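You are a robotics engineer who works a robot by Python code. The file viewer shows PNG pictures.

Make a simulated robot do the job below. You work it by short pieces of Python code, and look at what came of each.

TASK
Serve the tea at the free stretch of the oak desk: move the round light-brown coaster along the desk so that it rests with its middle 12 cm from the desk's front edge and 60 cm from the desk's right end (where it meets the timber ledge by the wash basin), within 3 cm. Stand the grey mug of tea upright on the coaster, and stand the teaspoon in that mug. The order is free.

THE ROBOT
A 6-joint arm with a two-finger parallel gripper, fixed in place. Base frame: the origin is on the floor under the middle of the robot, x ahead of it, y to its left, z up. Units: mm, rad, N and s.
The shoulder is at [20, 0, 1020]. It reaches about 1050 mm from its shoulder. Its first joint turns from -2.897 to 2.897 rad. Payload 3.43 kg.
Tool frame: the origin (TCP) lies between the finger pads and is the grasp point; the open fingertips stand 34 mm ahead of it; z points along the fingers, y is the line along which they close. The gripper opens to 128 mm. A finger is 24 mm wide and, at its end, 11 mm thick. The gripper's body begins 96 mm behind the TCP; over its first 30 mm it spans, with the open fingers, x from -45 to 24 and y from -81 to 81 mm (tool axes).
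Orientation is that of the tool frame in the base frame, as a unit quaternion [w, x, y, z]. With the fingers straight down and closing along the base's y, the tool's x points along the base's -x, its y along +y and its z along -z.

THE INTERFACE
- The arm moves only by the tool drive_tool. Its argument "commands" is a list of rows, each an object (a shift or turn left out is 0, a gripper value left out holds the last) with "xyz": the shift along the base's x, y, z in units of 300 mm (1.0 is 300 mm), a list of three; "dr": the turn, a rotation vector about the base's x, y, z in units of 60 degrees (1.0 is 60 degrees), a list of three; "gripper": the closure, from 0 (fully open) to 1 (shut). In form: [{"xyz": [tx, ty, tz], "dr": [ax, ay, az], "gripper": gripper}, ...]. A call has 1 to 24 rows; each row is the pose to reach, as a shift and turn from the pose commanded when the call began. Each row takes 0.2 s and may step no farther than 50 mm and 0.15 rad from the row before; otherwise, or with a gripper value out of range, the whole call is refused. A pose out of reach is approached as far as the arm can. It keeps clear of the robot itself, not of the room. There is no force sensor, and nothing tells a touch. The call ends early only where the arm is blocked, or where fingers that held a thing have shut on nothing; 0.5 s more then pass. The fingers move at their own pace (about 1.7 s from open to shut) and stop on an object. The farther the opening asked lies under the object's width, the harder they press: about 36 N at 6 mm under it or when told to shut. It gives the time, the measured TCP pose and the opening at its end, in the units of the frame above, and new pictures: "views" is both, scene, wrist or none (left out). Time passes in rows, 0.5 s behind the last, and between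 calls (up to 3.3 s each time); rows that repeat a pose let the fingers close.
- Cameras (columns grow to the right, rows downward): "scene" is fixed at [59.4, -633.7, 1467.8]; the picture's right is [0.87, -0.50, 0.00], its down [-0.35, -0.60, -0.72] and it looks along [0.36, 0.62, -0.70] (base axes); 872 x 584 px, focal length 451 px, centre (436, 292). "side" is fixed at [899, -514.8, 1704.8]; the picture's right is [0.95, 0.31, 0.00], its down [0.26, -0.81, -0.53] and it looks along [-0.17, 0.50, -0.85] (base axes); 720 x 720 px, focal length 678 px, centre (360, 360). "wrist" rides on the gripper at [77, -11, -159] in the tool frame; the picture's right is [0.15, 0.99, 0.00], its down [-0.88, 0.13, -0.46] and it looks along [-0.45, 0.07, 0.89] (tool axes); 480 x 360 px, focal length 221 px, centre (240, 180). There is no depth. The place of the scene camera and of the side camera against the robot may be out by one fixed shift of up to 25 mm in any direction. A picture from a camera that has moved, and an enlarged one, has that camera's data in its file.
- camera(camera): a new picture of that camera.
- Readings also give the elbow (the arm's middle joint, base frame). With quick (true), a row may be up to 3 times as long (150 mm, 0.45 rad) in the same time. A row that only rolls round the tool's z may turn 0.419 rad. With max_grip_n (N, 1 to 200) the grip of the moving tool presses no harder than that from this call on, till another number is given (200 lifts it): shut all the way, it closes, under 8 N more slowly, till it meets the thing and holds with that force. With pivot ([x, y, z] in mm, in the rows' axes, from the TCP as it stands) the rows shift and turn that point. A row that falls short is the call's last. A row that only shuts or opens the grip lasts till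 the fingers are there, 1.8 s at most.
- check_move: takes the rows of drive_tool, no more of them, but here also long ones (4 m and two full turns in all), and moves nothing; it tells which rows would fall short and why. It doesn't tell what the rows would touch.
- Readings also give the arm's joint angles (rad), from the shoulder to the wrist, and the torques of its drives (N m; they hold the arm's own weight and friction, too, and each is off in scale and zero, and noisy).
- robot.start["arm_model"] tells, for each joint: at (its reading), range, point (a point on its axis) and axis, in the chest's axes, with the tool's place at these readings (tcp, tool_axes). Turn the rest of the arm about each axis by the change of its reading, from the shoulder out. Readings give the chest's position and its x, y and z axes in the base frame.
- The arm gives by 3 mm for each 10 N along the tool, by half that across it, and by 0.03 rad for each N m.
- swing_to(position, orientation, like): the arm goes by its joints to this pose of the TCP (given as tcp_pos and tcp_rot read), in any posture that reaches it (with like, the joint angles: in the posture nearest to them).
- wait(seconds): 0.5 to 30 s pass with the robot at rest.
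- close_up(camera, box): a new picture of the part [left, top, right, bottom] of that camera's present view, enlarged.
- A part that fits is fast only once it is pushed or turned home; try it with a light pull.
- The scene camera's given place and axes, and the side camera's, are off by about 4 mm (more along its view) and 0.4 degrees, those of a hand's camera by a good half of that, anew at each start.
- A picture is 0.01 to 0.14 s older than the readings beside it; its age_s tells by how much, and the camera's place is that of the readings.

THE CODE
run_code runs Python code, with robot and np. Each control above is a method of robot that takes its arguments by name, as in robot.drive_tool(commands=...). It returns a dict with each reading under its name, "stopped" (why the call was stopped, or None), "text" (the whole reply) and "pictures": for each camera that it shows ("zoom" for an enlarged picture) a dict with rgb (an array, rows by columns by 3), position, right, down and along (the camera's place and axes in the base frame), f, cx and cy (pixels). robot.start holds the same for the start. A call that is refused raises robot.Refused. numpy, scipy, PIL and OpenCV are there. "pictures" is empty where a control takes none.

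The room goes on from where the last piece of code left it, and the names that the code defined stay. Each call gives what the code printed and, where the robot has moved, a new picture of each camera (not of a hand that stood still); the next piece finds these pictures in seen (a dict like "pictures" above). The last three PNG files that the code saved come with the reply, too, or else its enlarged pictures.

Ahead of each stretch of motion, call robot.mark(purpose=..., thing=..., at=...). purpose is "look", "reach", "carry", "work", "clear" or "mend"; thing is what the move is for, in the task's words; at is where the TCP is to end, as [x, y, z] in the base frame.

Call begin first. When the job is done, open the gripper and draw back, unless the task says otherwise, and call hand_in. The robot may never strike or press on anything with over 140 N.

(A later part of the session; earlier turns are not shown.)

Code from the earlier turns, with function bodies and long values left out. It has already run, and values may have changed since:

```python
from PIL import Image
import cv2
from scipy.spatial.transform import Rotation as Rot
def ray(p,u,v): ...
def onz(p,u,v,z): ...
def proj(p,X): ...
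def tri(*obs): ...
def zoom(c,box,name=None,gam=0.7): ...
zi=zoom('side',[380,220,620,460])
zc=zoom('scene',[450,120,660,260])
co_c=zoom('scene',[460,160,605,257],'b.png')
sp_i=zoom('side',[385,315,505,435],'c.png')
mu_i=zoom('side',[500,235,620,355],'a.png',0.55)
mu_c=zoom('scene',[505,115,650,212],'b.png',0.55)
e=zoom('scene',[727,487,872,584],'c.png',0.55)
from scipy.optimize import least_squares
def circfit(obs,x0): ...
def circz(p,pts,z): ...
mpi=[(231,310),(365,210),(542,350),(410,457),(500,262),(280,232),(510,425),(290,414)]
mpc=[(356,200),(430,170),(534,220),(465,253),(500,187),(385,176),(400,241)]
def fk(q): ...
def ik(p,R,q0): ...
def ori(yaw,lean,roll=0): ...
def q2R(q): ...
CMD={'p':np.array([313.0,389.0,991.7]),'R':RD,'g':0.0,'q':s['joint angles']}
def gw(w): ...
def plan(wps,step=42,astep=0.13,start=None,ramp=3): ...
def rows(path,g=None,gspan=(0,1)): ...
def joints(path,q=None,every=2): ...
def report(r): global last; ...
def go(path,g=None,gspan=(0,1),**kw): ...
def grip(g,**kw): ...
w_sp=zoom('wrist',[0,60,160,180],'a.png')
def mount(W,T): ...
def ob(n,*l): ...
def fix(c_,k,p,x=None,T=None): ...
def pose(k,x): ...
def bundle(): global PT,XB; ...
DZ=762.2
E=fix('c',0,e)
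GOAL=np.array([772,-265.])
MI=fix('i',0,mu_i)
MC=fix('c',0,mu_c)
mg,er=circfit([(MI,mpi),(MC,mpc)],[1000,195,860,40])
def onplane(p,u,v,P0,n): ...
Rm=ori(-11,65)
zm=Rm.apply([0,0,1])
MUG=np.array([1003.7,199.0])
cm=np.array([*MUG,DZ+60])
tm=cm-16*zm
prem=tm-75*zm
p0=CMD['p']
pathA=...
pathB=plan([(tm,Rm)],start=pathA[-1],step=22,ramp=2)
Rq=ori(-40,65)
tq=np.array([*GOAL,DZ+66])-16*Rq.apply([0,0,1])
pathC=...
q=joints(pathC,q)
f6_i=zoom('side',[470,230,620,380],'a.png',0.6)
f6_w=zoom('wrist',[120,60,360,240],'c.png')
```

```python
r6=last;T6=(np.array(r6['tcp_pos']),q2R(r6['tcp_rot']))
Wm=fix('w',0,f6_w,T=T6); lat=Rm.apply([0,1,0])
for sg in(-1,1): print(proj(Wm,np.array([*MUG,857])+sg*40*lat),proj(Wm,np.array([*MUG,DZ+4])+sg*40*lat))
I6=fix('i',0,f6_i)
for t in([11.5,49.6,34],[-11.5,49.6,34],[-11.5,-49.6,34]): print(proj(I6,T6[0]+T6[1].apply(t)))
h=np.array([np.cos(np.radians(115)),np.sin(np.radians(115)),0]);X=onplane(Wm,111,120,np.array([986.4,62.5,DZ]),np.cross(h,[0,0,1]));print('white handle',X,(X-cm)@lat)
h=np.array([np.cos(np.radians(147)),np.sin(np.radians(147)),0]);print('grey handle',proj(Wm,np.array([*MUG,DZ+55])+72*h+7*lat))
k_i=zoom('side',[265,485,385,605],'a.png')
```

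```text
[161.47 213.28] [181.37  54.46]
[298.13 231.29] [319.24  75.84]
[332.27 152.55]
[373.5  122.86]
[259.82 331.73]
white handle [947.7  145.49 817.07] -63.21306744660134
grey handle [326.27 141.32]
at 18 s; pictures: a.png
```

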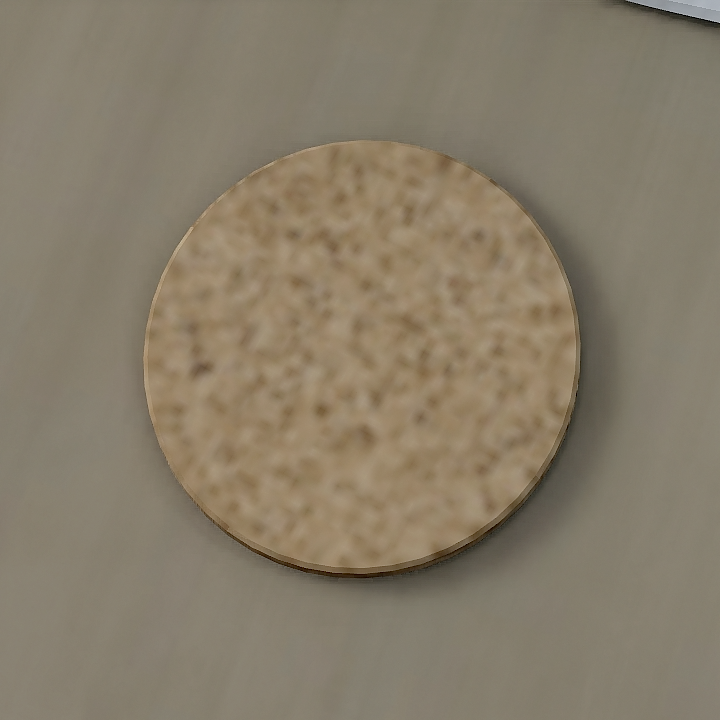

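```python
print('coaster',circz(fix('i',0,k_i),[(144,358),(362,140),(580,350),(362,574),(208,204),(516,203),(514,512),(208,511)],767.5))
path=plan([(tm+[0,0.3,0],Rm)],step=18,ramp=2)
r=go(path,g=gw(94))
f7_i=zoom('side',[470,230,620,380],'a.png',0.6); f7_c=zoom('scene',[490,115,635,212],'b.png'); f7_w=zoom('wrist',[120,60,360,240],'c.png')
```

```text
coaster (array([ 773.8, -264.4,   49.9]), np.float64(0.6))
t 19.8 stop None cmd [989.5 202.1 829. ] tcp [989.4, 203.0, 828.1] fk [988.6 202.  830.4] rot err [-0.02 -0.05 -0.3 ] w 94.9
  q [-0.319, 1.388, 0.0, 0.574, -1.368, 0.473, 1.58] tau [0.03, -37.17, -0.24, -12.01, -0.81, -0.11, 0.16]
at 20 s; pictures: scene, wrist, side, a.png, b.png, c.png
```

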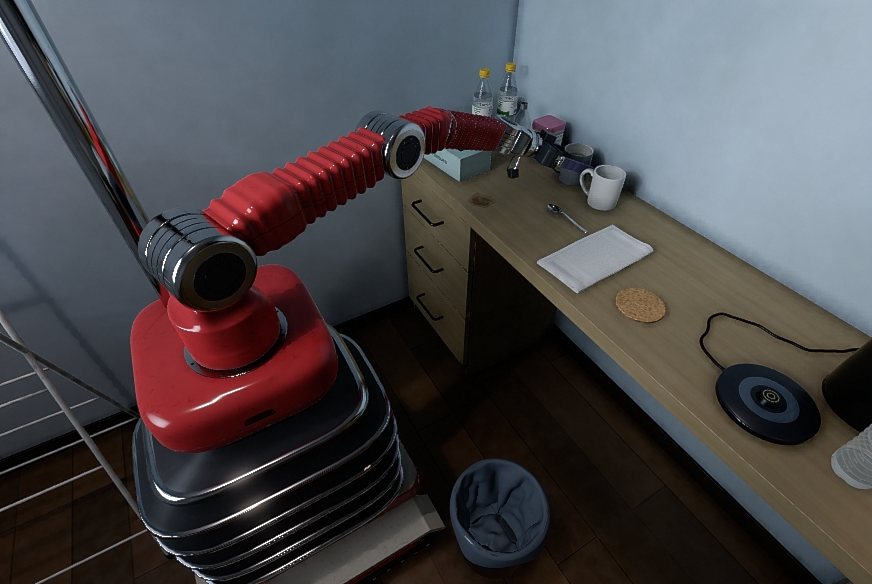

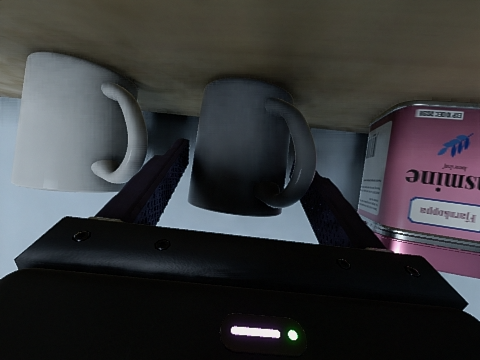

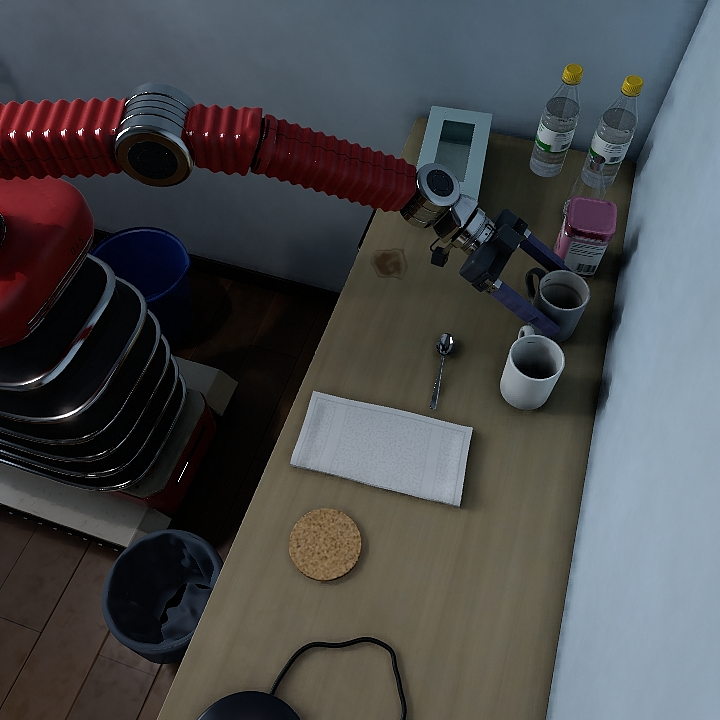

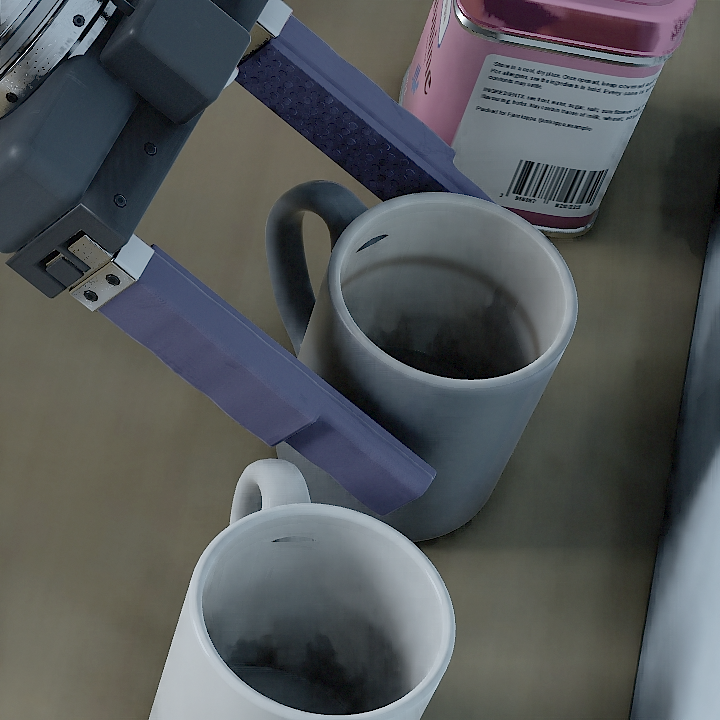

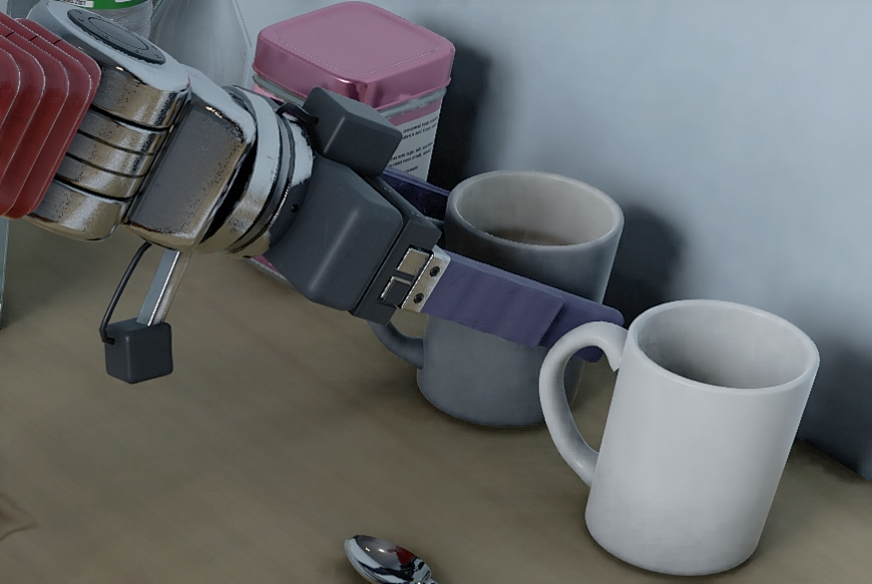

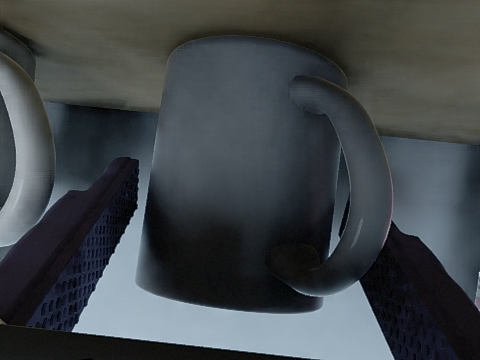

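```python
r=grip(1.0,max_grip_n=34)
f8_i=zoom('side',[470,230,620,380],'a.png',0.6); f8_w=zoom('wrist',[120,60,360,240],'c.png')
```

```text
t 21.2 stop None cmd [989.5 202.1 829. ] tcp [990.1, 203.1, 829.9] fk [989.  203.2 831.6] rot err [0.01 0.11 0.11] w 77.6
  q [-0.319, 1.386, 0.0, 0.576, -1.372, 0.468, 1.581] tau [-2.0, -34.66, 0.08, -10.45, -0.47, -0.28, 0.14]
at 21 s; pictures: scene, wrist, side, a.png, c.png
```

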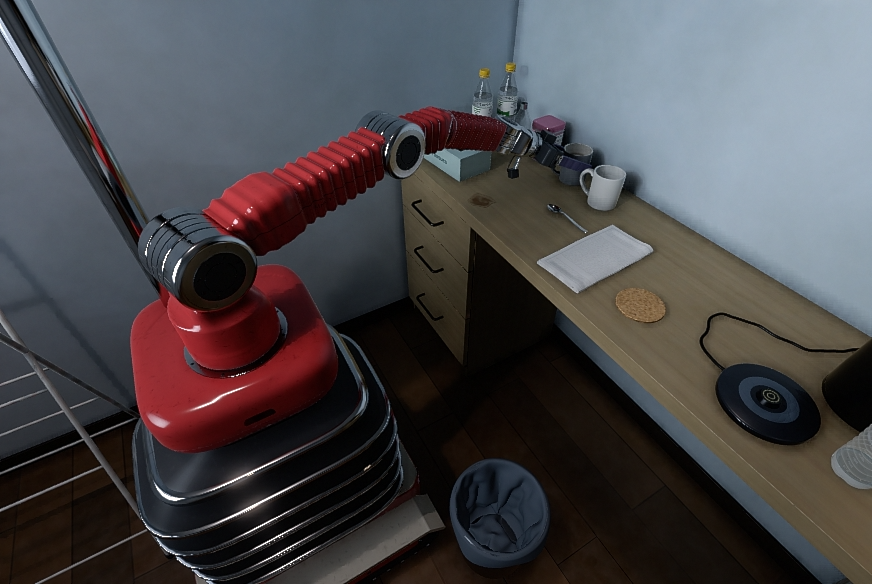

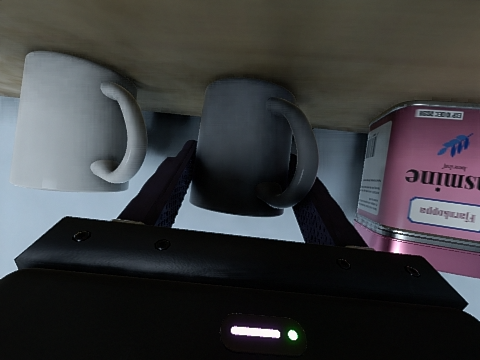

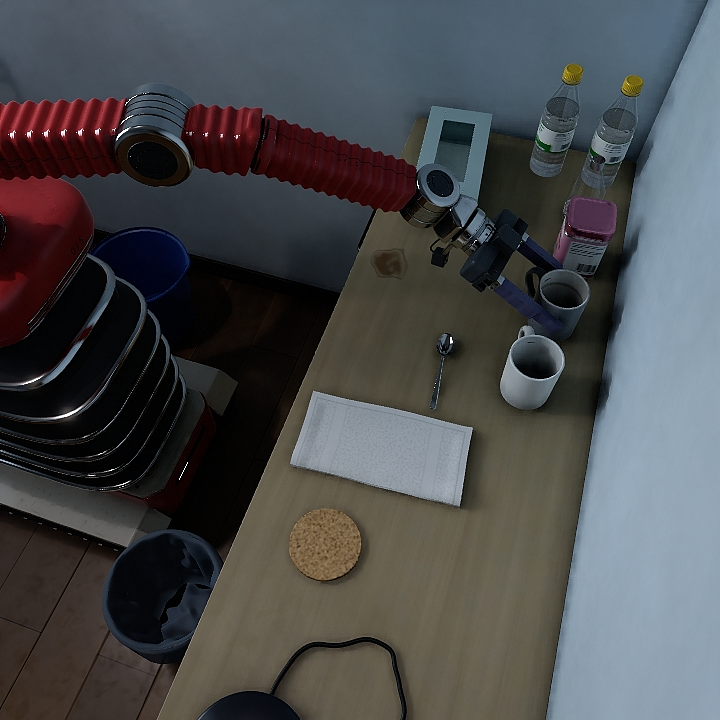

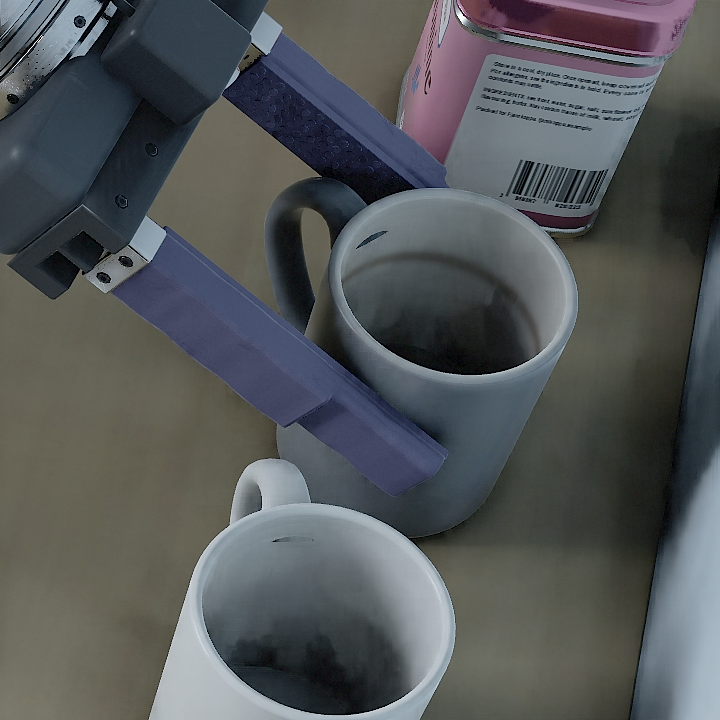

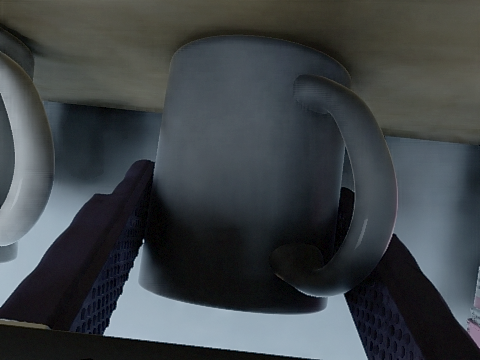

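```python
COA=np.array([773.3,-264.8])
tq=np.array([*COA,DZ+66])-16*Rq.apply([0,0,1])
pathC=plan([(tm+[-6,1.5,22],Rm),(tm+[-110,10,55],ori(-13,65)),([800,60,890],ori(-25,65)),(tq+[5,60,50],ori(-38,65)),(tq+[0,0,14],Rq)],step=34,ramp=4.5)
print(len(pathC))
robot.mark(purpose='carry',thing='grey mug of tea',at=tq.tolist())
r=go(pathC)
f9_i=zoom('side',[255,470,395,610],'a.png',0.6); f9_c=zoom('scene',[570,230,730,337],'b.png'); f9_w=zoom('wrist',[0,50,200,200],'c.png')
```

```text
24
t 26.3 stop None cmd [ 762.2 -255.5  849. ] tcp [760.7, -255.7, 848.2] fk [ 760.8 -255.7  851.1] rot err [-0.04  0.2   0.15] w 77.6
  q [0.192, 0.81, 0.0, 1.728, -2.327, 0.644, 2.665] tau [-0.04, -31.23, -0.03, -10.13, -0.7, 2.04, 0.09]
at 26 s; pictures: scene, wrist, side, a.png, b.png, c.png
```

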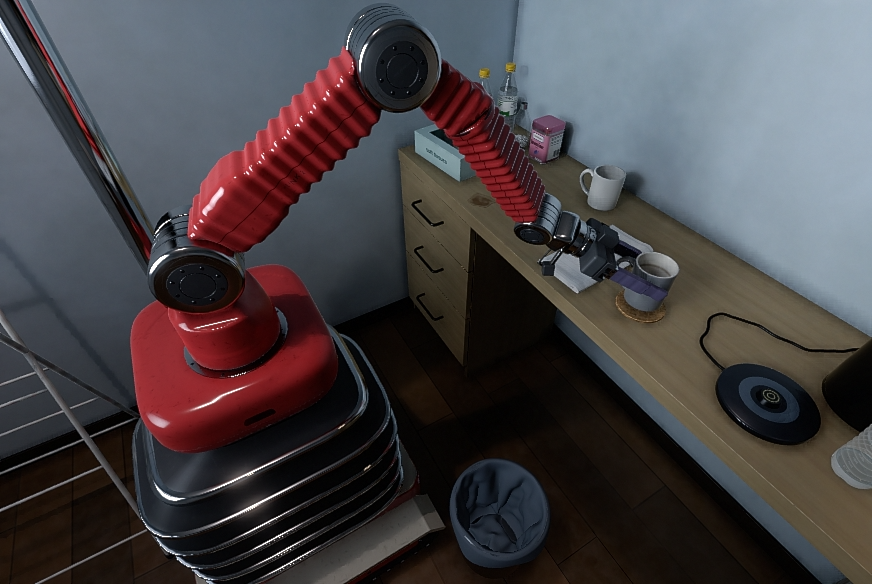

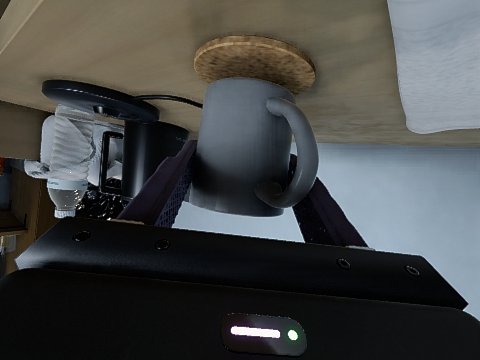

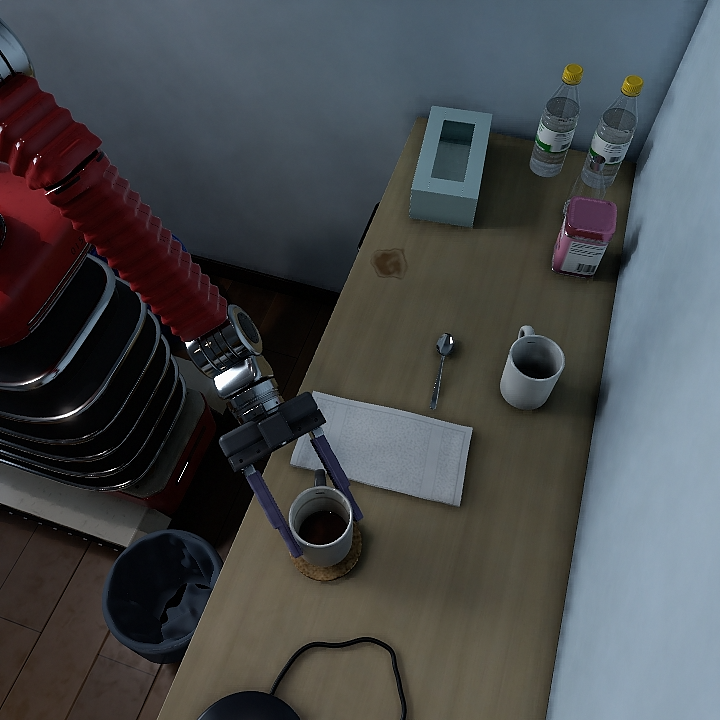

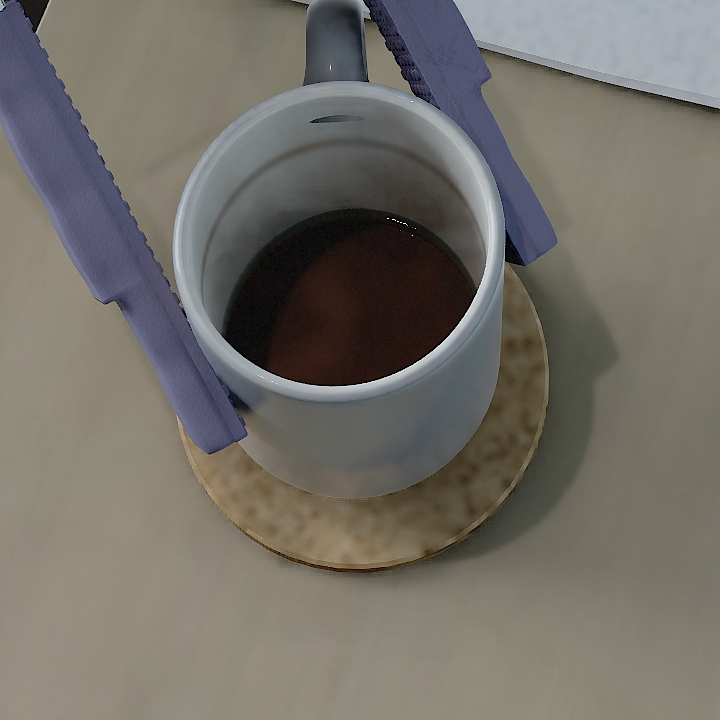

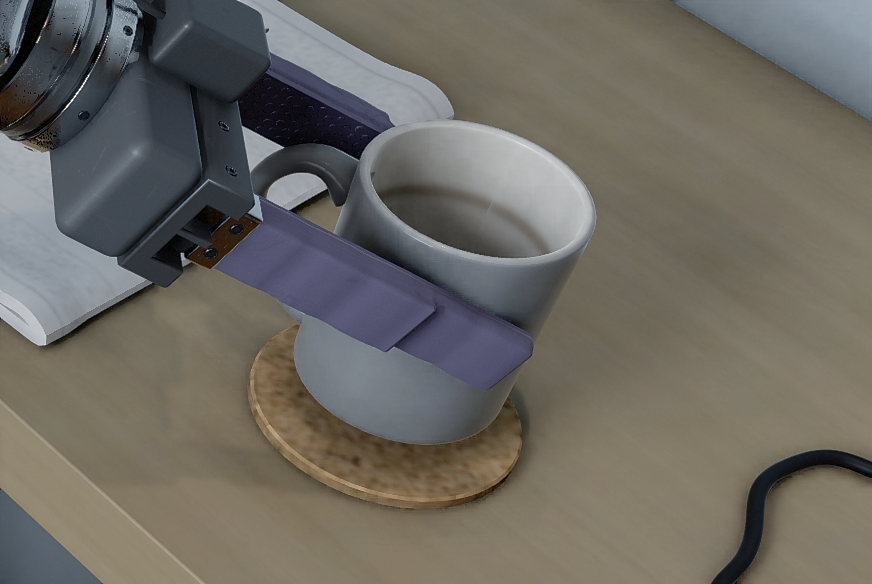

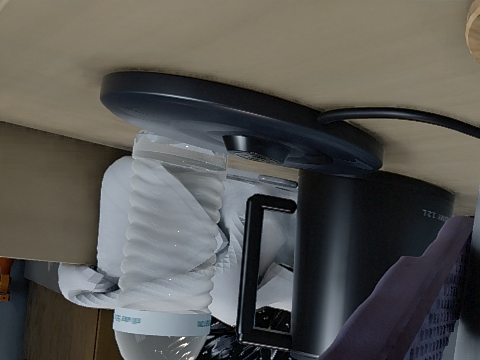

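```python
r9=last;T9=(np.array(r9['tcp_pos']),q2R(r9['tcp_rot']));W9=seen['wrist']
Wl=fix('w',0,f9_w,T=T9)
print('ledge line',onz(Wl,0,121,DZ),onz(Wl,130,150,DZ))
Wf=fix('w',0,W9,T=T9);print('wall line',onz(Wf,330,143,DZ),onz(Wf,478,147,DZ))
print('mug',circfit([(fix('i',0,f9_i),[(173,255),(345,81),(505,232),(335,401),(225,127),(458,124),(455,355),(220,361)]),(fix('c',0,f9_c),[(358,170),(445,120),(596,212),(510,265),(550,152),(385,130),(410,233)])],[773,-265,876,40]))
l1=zoom('wrist',[0,80,80,140],'a.png');l2=zoom('wrist',[320,90,480,210],'b.png');l3=zoom('wrist',[170,20,330,140],'c.png')
```

```text
ledge line [ 689.94 -848.76  762.2 ] [ 776.27 -835.24  762.2 ]
wall line [1078.79 -279.67  762.2 ] [1080.15  -72.65  762.2 ]
mug (array([ 773.1, -263.2,  876.6,   39.8]), np.float64(1.0))
at 26 s; pictures: a.png, b.png, c.png
```

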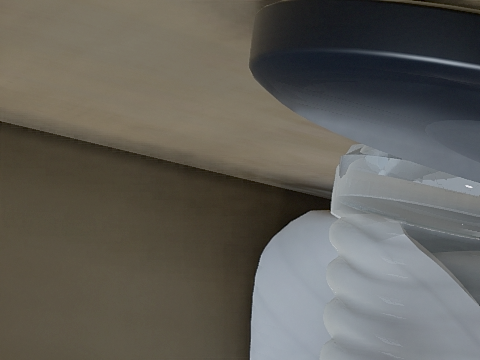

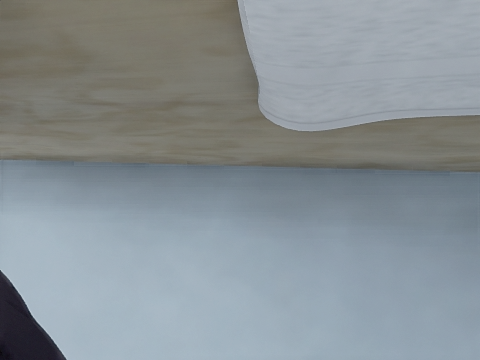

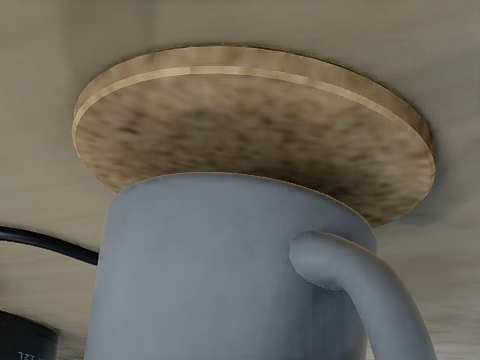

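```python
def res(x):
    T=(T9[0]+x[3:6],Rot.from_rotvec(x[:3]/1000)*T9[1]);A=fix('w',0,l1,T=T);B=fix('w',0,l2,T=T);C=fix('w',0,l3,T=T)
    out=list(x[:3]/6)+list(x[3:6]/1.5)
    out+=[(onz(A,u,v,DZ)[1]-x[6])/4 for u,v in[(0,121),(331,198)]]
    out+=[(onz(B,u,v,DZ)[0]-1099)/4 for u,v in[(5,160),(479,172)]]
    out+=[(np.hypot(*(onz(C,u,v,z)[:2]-COA))-50)/1.5 for u,v,z in[(225,46,DZ+.3),(72,128,DZ+5),(437,172,DZ+5),(225,66,DZ+5)]]
    return out
ff=least_squares(res,[0,0,0,0,0,0,-860]);print(ff.x,ff.fun.round(1))
if abs(ff.x[6]+865)<15:
    r=go(plan([(tq+[0.3,-1.2,-0.5],Rq)],step=6,ramp=1.5))
    l3=zoom('wrist',[170,20,330,140],'c.png');f10_c=zoom('scene',[570,230,730,337],'b.png')
```

```text
[   1.52   -3.42   -0.31    0.65    0.04    1.31 -844.85] [ 0.3 -0.6 -0.1  0.4  0.   0.9 -0.2  0.2  0.  -0.1 -0.1 -0.1 -0.3  0.6]
at 26 s; pictures: none, as the robot has not moved
```

```python
m1=zoom('wrist',[0,0,80,60],'a.png');m2=zoom('wrist',[0,130,160,250],'b.png',0.5);m3=zoom('wrist',[70,95,150,155],'c.png',0.5)
```

```text
at 26 s; pictures: a.png, b.png, c.png
```

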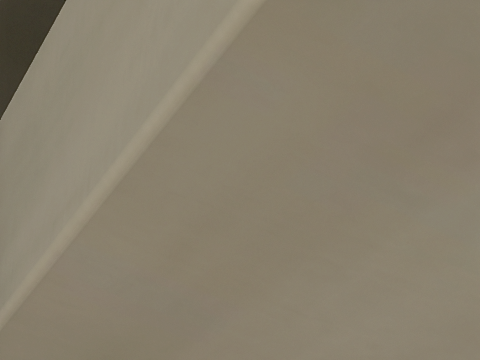

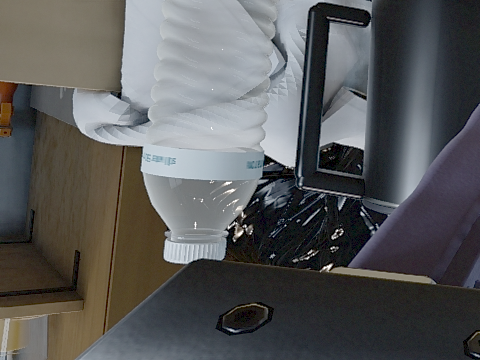

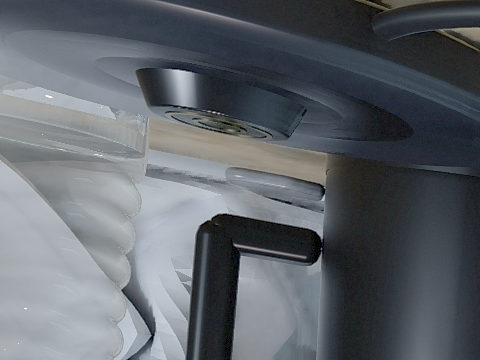

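```python
from scipy.ndimage import map_coordinates, gaussian_filter
def edgefit(p,A,B,w=6,mode='grad',sig=1.0):
    g=gaussian_filter(np.log(p['rgb'].astype(float).mean(2)+8),sig);A=np.array(A,float);B=np.array(B,float)
    t=(B-A)/np.linalg.norm(B-A);n=np.array([-t[1],t[0]]);ss=np.linspace(0.03,.97,60);oo=np.arange(-w,w+.01,.1);o=[]
    for s_ in ss:
        P=A+(B-A)*s_+oo[:,None]*n;v=map_coordinates(g,[P[:,1],P[:,0]],order=3,mode='nearest')
        o.append(oo[np.argmax(np.abs(np.gradient(v)) if mode=='grad' else v)])
    o=np.array(o);f=least_squares(lambda x:x[0]+x[1]*ss-o,[0,0],loss='cauchy',f_scale=.4)
    out=[A+n*f.x[0]+.5,B+n*(f.x.sum())+.5];print(np.round(out,1).tolist(),np.median(np.abs(f.fun)).round(2));return out
m4=zoom('wrist',[0,175,80,235],'a.png',0.5);m5=zoom('wrist',[0,135,80,195],'b.png',0.5);m6=zoom('wrist',[322,115,402,175]);m7=zoom('wrist',[400,115,480,175],'c.png')
Lfb=edgefit(m1,(66,2),(1,119));Lft=edgefit(m1,(250,2),(3,315),mode='max',sig=3,w=9)
Lw=edgefit(m6,(5,170),(475,176))+edgefit(m7,(5,176),(475,193),w=9)
Ll=edgefit(l1,(2,121),(260,181))
Lv=edgefit(m2,(124,150),(106,325),w=3)
Lt=edgefit(m2,(18,83),(70,88),w=4)
Eb=edgefit(e,(140,2),(715,540));Et=edgefit(e,(283,2),(869,530),mode='max',sig=2)
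print([onplane(E,*q,np.array([651.7,0,0]),np.array([1,0,0])).round(1) for q in Eb+Et])
```

```text
[[65.3, 1.9], [0.6, 119.0]] 0.05
[[247.0, -0.3], [1.7, 314.1]] 0.1
[[5.5, 169.6], [475.4, 182.0]] 0.11
[[5.3, 182.0], [475.5, 194.4]] 0.13
[[2.5, 121.6], [260.2, 182.7]] 0.06
[[122.5, 150.3], [103.4, 325.2]] 0.12
[[18.5, 83.3], [70.5, 88.2]] 0.08
[[139.7, 3.4], [716.0, 540.0]] 0.11
[[283.4, 2.6], [870.2, 529.7]] 0.03
[array([ 651.7, -615.6,  722.8]), array([ 651.7, -758.9,  723.1]), array([ 651.7, -634.1,  762. ]), array([ 651.7, -767.6,  762.6])]
at 26 s; pictures: a.png, b.png, c.png
```

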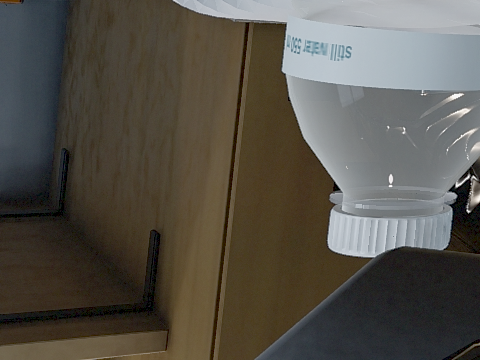

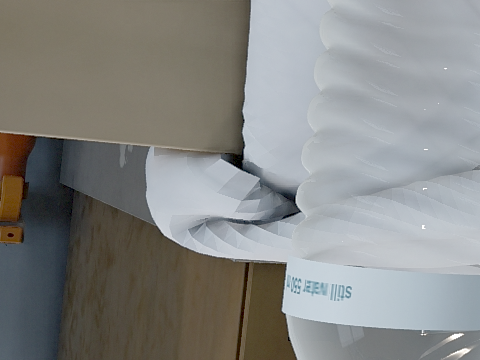

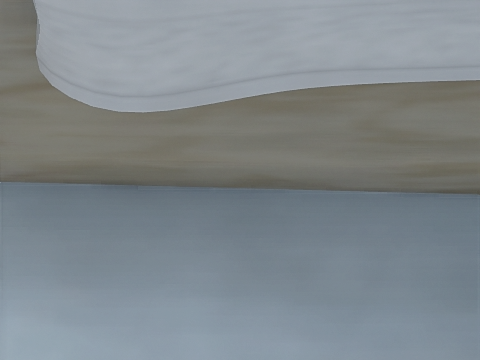

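```python
Lv=edgefit(m4,(248,28),(212,356),w=4);Lt=edgefit(m5,(40,136),(143,145),w=4)
Ll3=edgefit(m3,(150,149),(322,183),w=5)
# wall x from the side camera, finely
ws=zoom('side',[520,480,640,600]);Lws=edgefit(ws,(392,5),(280,715),w=14);print([onz(fix('i',0,ws),*q,DZ) for q in Lws])
def lineres(p,uv,P0,dirn):
    o,dd=ray(p,*uv);n=np.cross(np.array(P0,float)-o,dirn);return 1000*(dd@n)/np.linalg.norm(n)
def res(x,yfix=None):
    T=(T9[0]+x[3:6],Rot.from_rotvec(x[:3]/1000)*T9[1]);F=lambda p:fix('w',0,p,T=T)
    out=list(x[:3]/6)+list(x[3:6]/2)+[(x[10]-1100)/2]
    out+=[lineres(F(l1),q,[0,x[6],DZ],[1,0,0])/.15 for q in Ll]
    out+=[lineres(F(p),q,[x[10],0,DZ],[0,1,0])/.15 for p,q in zip([m6,m6,m7,m7],Lw)]
    out+=[lineres(F(m1),q,[x[11],0,DZ-40],[0,1,0])/.15 for q in Lfb]+[(x[11]-652)/1.5]
    out+=[lineres(F(m1),q,[x[12],0,DZ-.5],[0,1,0])/.4 for q in Lft]+[(x[12]-652.5)/1.5]
    out+=[lineres(F(m5),q,[0,x[6],x[7]],[1,0,0])/.15 for q in Lt]
    out+=[lineres(F(m4),q,[1000,x[8],0],[0,0,1])/.15 for q in Lv]+[x[9]]
    out+=[(np.hypot(*(onz(F(l3),u,v,z)[:2]-COA))-50)/1.2 for u,v,z in[(225,46,DZ+.3),(72,128,DZ+5),(437,172,DZ+5),(225,66,DZ+5)]]
    return out
ff=least_squares(res,[0,0,0,0,0,0,-860,850,-1800,0,1100,652,652]);print(ff.x,ff.fun.round(1));print(np.sqrt(np.diag(np.linalg.inv(ff.jac.T@ff.jac))))
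T=(T9[0]+ff.x[3:6],Rot.from_rotvec(ff.x[:3]/1000)*T9[1]);print([onz(fix('w',0,m3,T=T),*q,DZ) for q in Ll3])
```

```text
[[248.8, 28.5], [213.5, 356.6]] 0.1
[[40.5, 136.5], [143.5, 146.0]] 0.07
[[150.6, 149.2], [322.6, 183.2]] 0.2
[[388.5, 4.9], [272.4, 714.2]] 0.11
[array([1098.75,  -59.35,  762.2 ]), array([1099.11, -233.26,  762.2 ])]
[    1.3     -0.66     3.86     0.06     0.95     2.49  -857.63   882.65 -1890.8     -0.    1098.67   651.66   651.56] [ 0.2 -0.1  0.6  0.   0.5  1.2 -0.7 -0.2  0.2 -0.1 -0.2  0.2 -0.1 -0.1  0.1 -0.2  0.1 -0.2 -0.6  0.3 -0.3 -0.5  0.5 -0.  -0.9 -0.1  0.1 -0.1]
[0.52 0.93 0.93 0.78 0.92 0.49 4.65 0.84 7.67 1.   1.83 0.73 0.68]
[array([ 853.06, -800.72,  762.2 ]), array([ 912.44, -773.6 ,  762.2 ])]
at 26 s; pictures: 087_zoom.png
```

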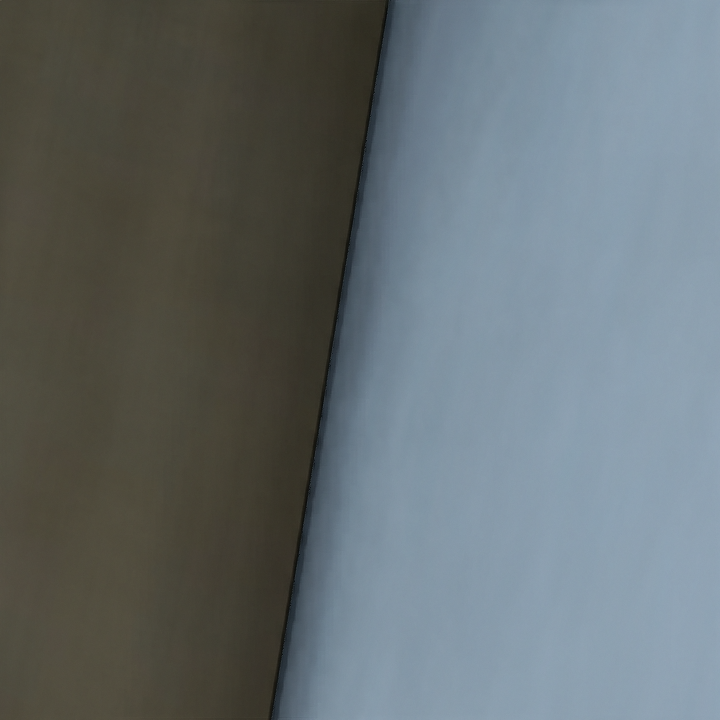

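```python
r=go(plan([(tq+[0.3,-1.2,-0.8],Rq)],step=6,ramp=1.5))
l3b=zoom('wrist',[170,20,330,140],'c.png');f10_c=zoom('scene',[570,230,730,337],'b.png')
```

```text
t 27.4 stop None cmd [ 762.5 -256.7  834.2] tcp [761.9, -256.7, 836.2] fk [ 760.5 -256.8  836.3] rot err [-0.04  0.2   0.15] w 77.6
  q [0.194, 0.838, 0.0, 1.721, -2.347, 0.656, 2.69] tau [0.23, -31.03, -0.2, -10.12, -0.63, 1.83, 0.04]
at 27 s; pictures: scene, wrist, side, c.png, b.png
```

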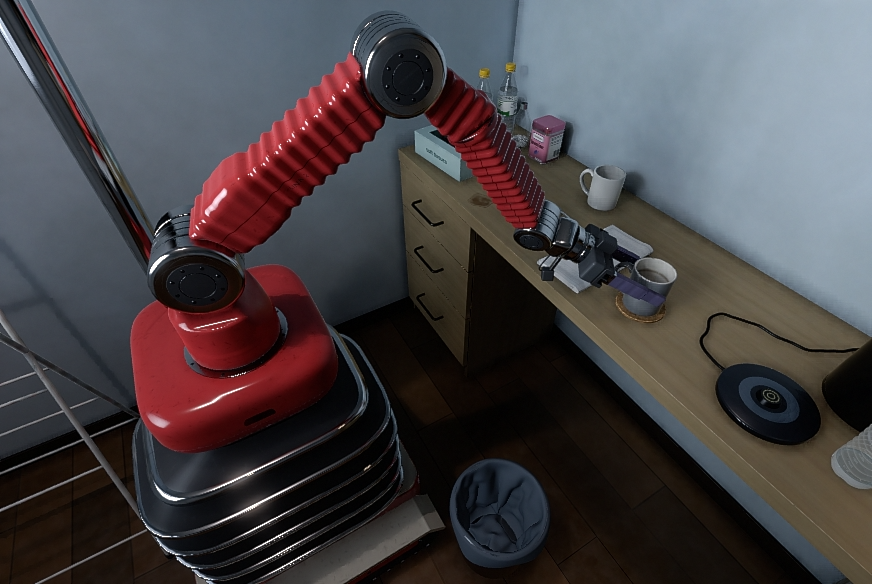

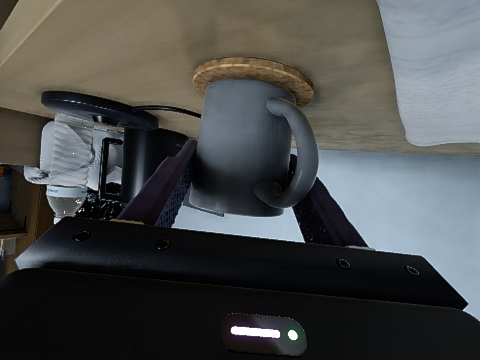

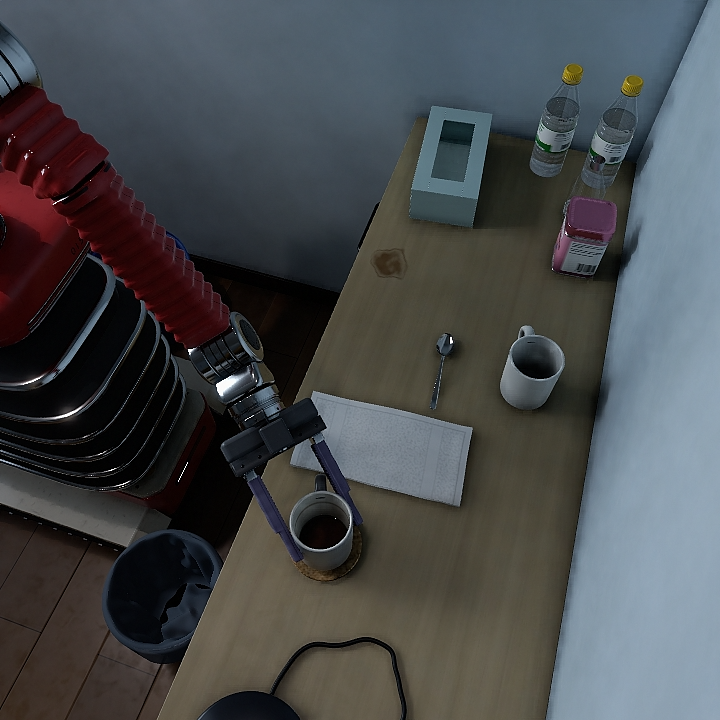

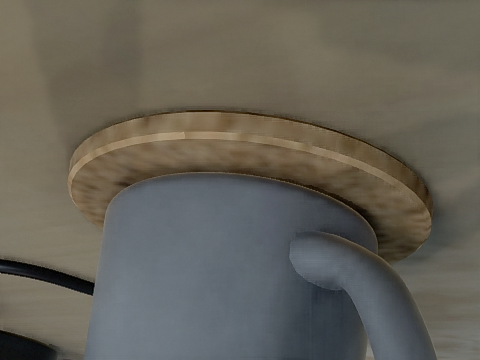

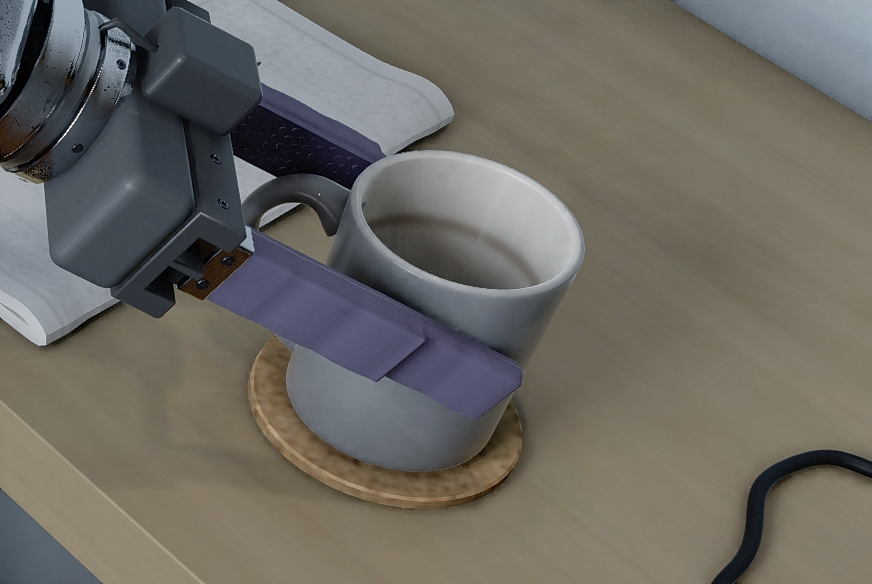

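```python
SPI=fix('i',0,sp_i);SPC=fix('c',0,co_c)
print('end',tri((SPI,285,566),(SPC,765,432)))
end=onz(SPI,285,565,DZ+2.5);neck=onz(SPI,349,246,774.5);tip=onz(SPI,376,109,772)
print(end,neck,tip)
ax=neck-end;ax[2]=0;ax/=np.linalg.norm(ax);nrm=np.cross(ax,[0,0,1]);print(np.degrees(np.arctan2(ax[1],ax[0])),nrm)
print('widths',[np.linalg.norm(onz(SPI,*A,767)-onz(SPI,*B,767)).round(1) for A,B in[((270,548),(306,553)),((287,475),(319,480)),((306,400),(330,404)),((330,300),(346,303))]])
im=cv2.resize(co_c['rgb'][290:450,590:790],None,fx=5,fy=5,interpolation=cv2.INTER_CUBIC);im=(255*(im/255.)**.6).astype(np.uint8)
for s_,hw in[(5,5),(15,4.8),(25,4.4),(35,4),(45,3.6),(60,3),(80,2.3)]:
    for hgt in(0,4,8,12,16):
        X=end+ax*s_+nrm*hw;X[2]=DZ+hgt;u=(proj(SPC,X)-[590,290])*5;cv2.circle(im,tuple(int(k) for k in u),2,(255,0,0) if hgt else (0,255,0),-1)
Image.fromarray(im).save('a.png')
WS=fix('w',1,w_sp)
for u,v in[(0,126),(90,152),(180,184),(270,216)]:
    X=onplane(WS,u,v,end+nrm*3,nrm);print(((X-end)@ax).round(1),(X[2]-DZ).round(1))
```

```text
end (array([859.1, -16.3, 764.8]), [0.5, 0.5])
[859.14 -16.53 764.7 ] [850.94  75.79 774.5 ] [846.63 122.34 772.  ]
95.07566915509287 [ 1.    0.09 -0.  ]
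widths [np.float64(9.2), np.float64(8.3), np.float64(6.3), np.float64(4.3)]
5.9 4.3
31.9 3.8
61.7 7.3
92.0 10.8
at 27 s; pictures: a.png
```

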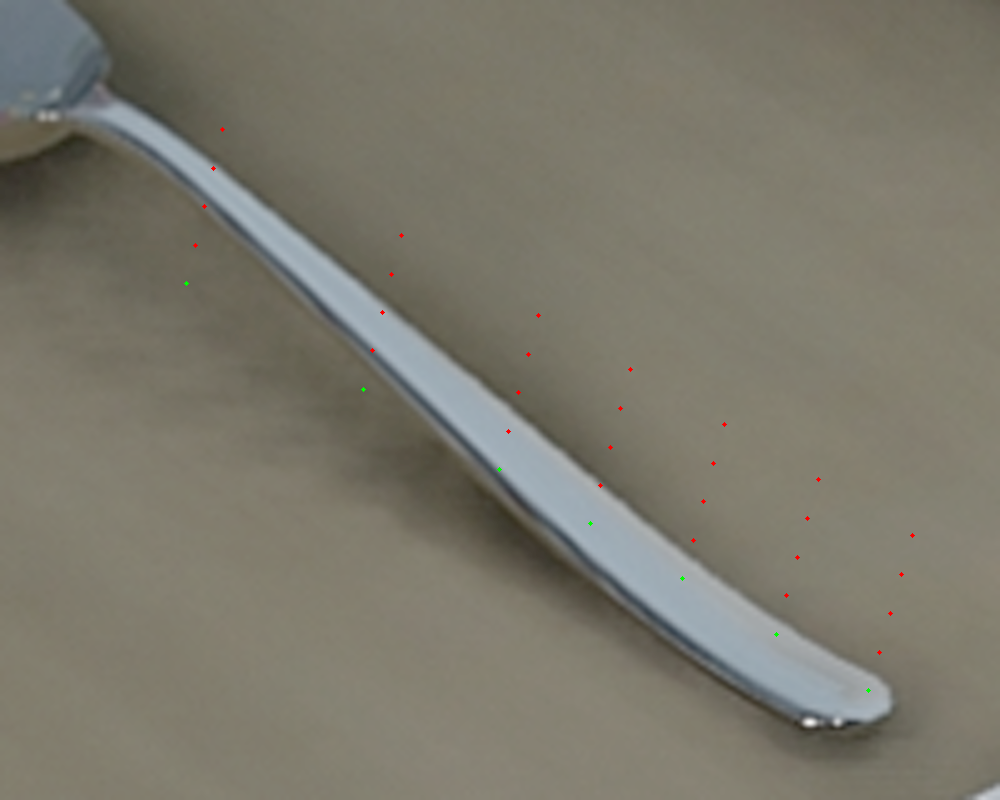

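```python
Rs=Rot.from_rotvec(-np.radians(7.6)*ax)*ori(-84.9,0); zs=Rs.apply([0,0,1])
gs=end+ax*42;gs[2]=DZ+2.9; ts=gs-34*zs; pres=ts+[-2,0,24]
zq=Rq.apply([0,0,1]);p0=CMD['p']+[0,0,-1.3]
pathD=plan([(p0-30*zq+[0,0,22],Rq),(p0-45*zq+[0,15,72],ori(-42,60)),([805,-70,885],ori(-68,22)),(pres+[-5,-5,16],Rs),(pres,Rs)],start=(p0,Rq),step=40)
q=joints(pathD);q=joints([(ts,Rs)],q)
for p,R in pathD[:10]:
    C=np.array([p+R.apply([x_,y_,z_]) for x_ in(-12,12) for y_ in(-65,-52,52,65) for z_ in(34,)]);print(C[:,2].min().round(),np.hypot(*(C[:,:2]-COA).T).min().round(),(p+R.apply([77,-11,-159])).round())
print(robot.check_move(commands=rows(pathD+[(ts,Rs)]))['text'])
```

```text
0 [ 759. -254.  837.] [ 0.19  0.83  1.73 -2.34  0.67  2.7 ] 0.0
2 [ 739. -235.  879.] [ 0.16  0.72  1.82 -2.28  0.66  2.64] 0.0
4 [ 734. -198.  923.] [ 0.09  0.61  1.77 -1.71  0.55  2.16] 0.0
6 [ 754. -156.  913.] [ 0.03  0.69  1.53 -1.04  0.67  1.64] 0.0
8 [ 780. -114.  901.] [-0.01  0.83  1.21 -0.64  0.92  1.39] 0.0
10 [806. -67. 884.] [-0.02  1.    0.87 -0.38  1.15  1.36] 0.0
12 [822. -26. 870.] [-0.02  1.09  0.7  -0.17  1.23  1.42] 0.0
14 [841.  15. 845.] [-0.02  1.2   0.55  0.01  1.26  1.49] 0.0
16 [849.  25. 823.] [-0.03  1.28  0.44  0.01  1.28  1.51] 0.0
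0 [851.  25. 799.] [-0.03  1.32  0.43  0.01  1.26  1.51] 0.0
812.0 51.0 [ 616. -149.  835.]
827.0 50.0 [ 606. -142.  849.]
854.0 52.0 [ 597. -129.  878.]
889.0 53.0 [ 592. -115.  922.]
894.0 51.0 [601. -85. 948.]
887.0 54.0 [620. -57. 963.]
880.0 65.0 [644. -32. 975.]
872.0 80.0 [670. -10. 985.]
864.0 100.0 [697.  11. 994.]
856.0 124.0 [ 725.   31. 1000.]
every row is in reach
at 27 s; pictures: scene, wrist, side
```

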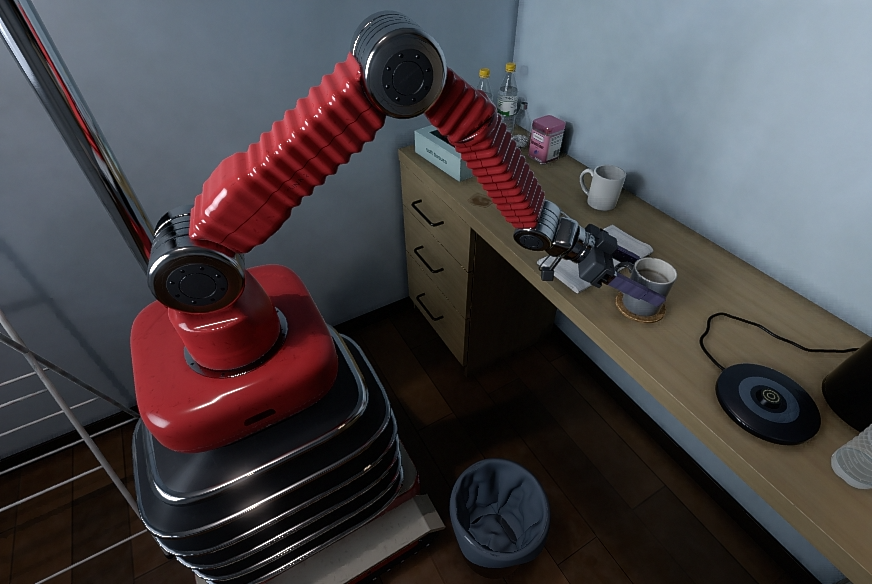

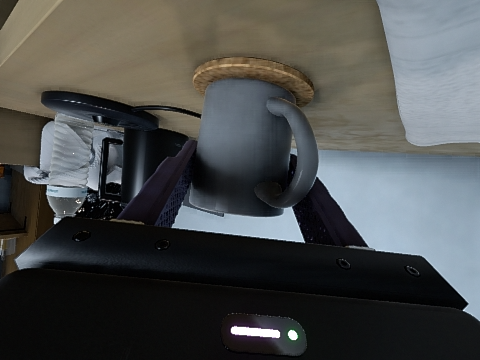

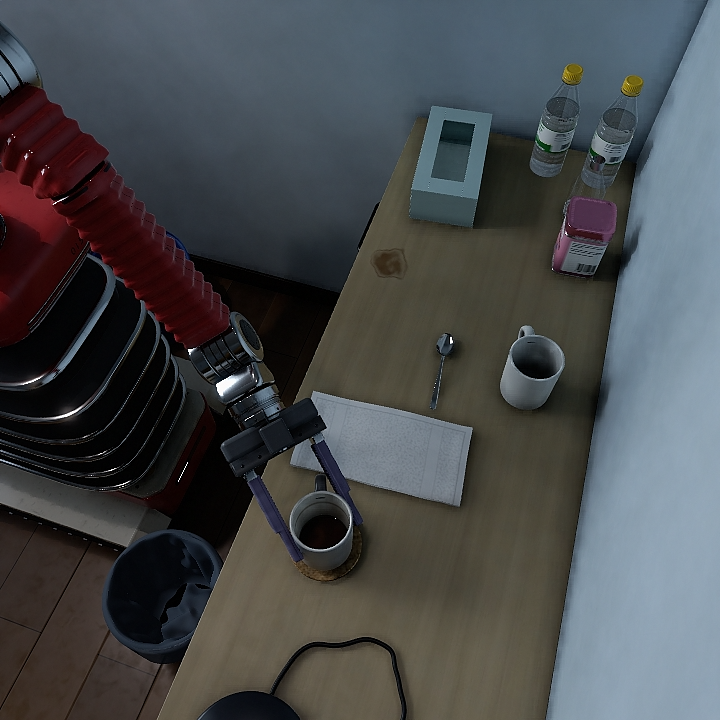

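```python
Rs=Rot.from_rotvec(-np.radians(7.3)*ax)*ori(-84.9,0); zs=Rs.apply([0,0,1]); ts=gs-34*zs; pres=ts+[-2,0,22]
r=robot.drive_tool(commands=[{'xyz':[0,0,-1.3/300]},{'xyz':[0,0,-1.3/300],'gripper':gw(104)}]);CMD['p']=p0;report(r)
assert r['width']>98
pathD=plan([(p0-30*zq+[0,0,22],Rq),(p0-45*zq+[0,15,72],ori(-42,60)),([805,-70,885],ori(-68,22)),(pres+[-5,-5,16],Rs),(pres,Rs)],step=40)
robot.mark(purpose='reach',thing='teaspoon',at=ts.tolist())
r=go(pathD,g=gw(19),gspan=(0.38,1))
s1_i=zoom('side',[385,315,505,435],'a.png');s1_c=zoom('scene',[500,160,645,257],'b.png');s1_w=zoom('wrist',[160,70,320,190],'c.png')
```

```text
t 28.4 stop None cmd [ 762.5 -256.7  832.9] tcp [760.5, -257.8, 832.6] fk [ 760.  -257.2  833.6] rot err [-0.15 -0.2   0.29] w 104.3
  q [0.194, 0.845, 0.0, 1.723, -2.361, 0.67, 2.707] tau [-0.16, -28.61, -0.11, -8.27, -0.49, 1.19, 0.09]
t 32.4 stop None cmd [849.1  24.9 820.8] tcp [848.7, 26.0, 821.2] fk [847.8  26.6 822.8] rot err [-0.08  0.07 -0.07] w 19.3
  q [-0.03, 1.292, 0.0, 0.426, 0.007, 1.299, 1.511] tau [0.27, -36.62, -0.2, -10.91, -0.08, -0.26, 0.06]
at 32 s; pictures: scene, wrist, side, a.png, b.png, c.png
```

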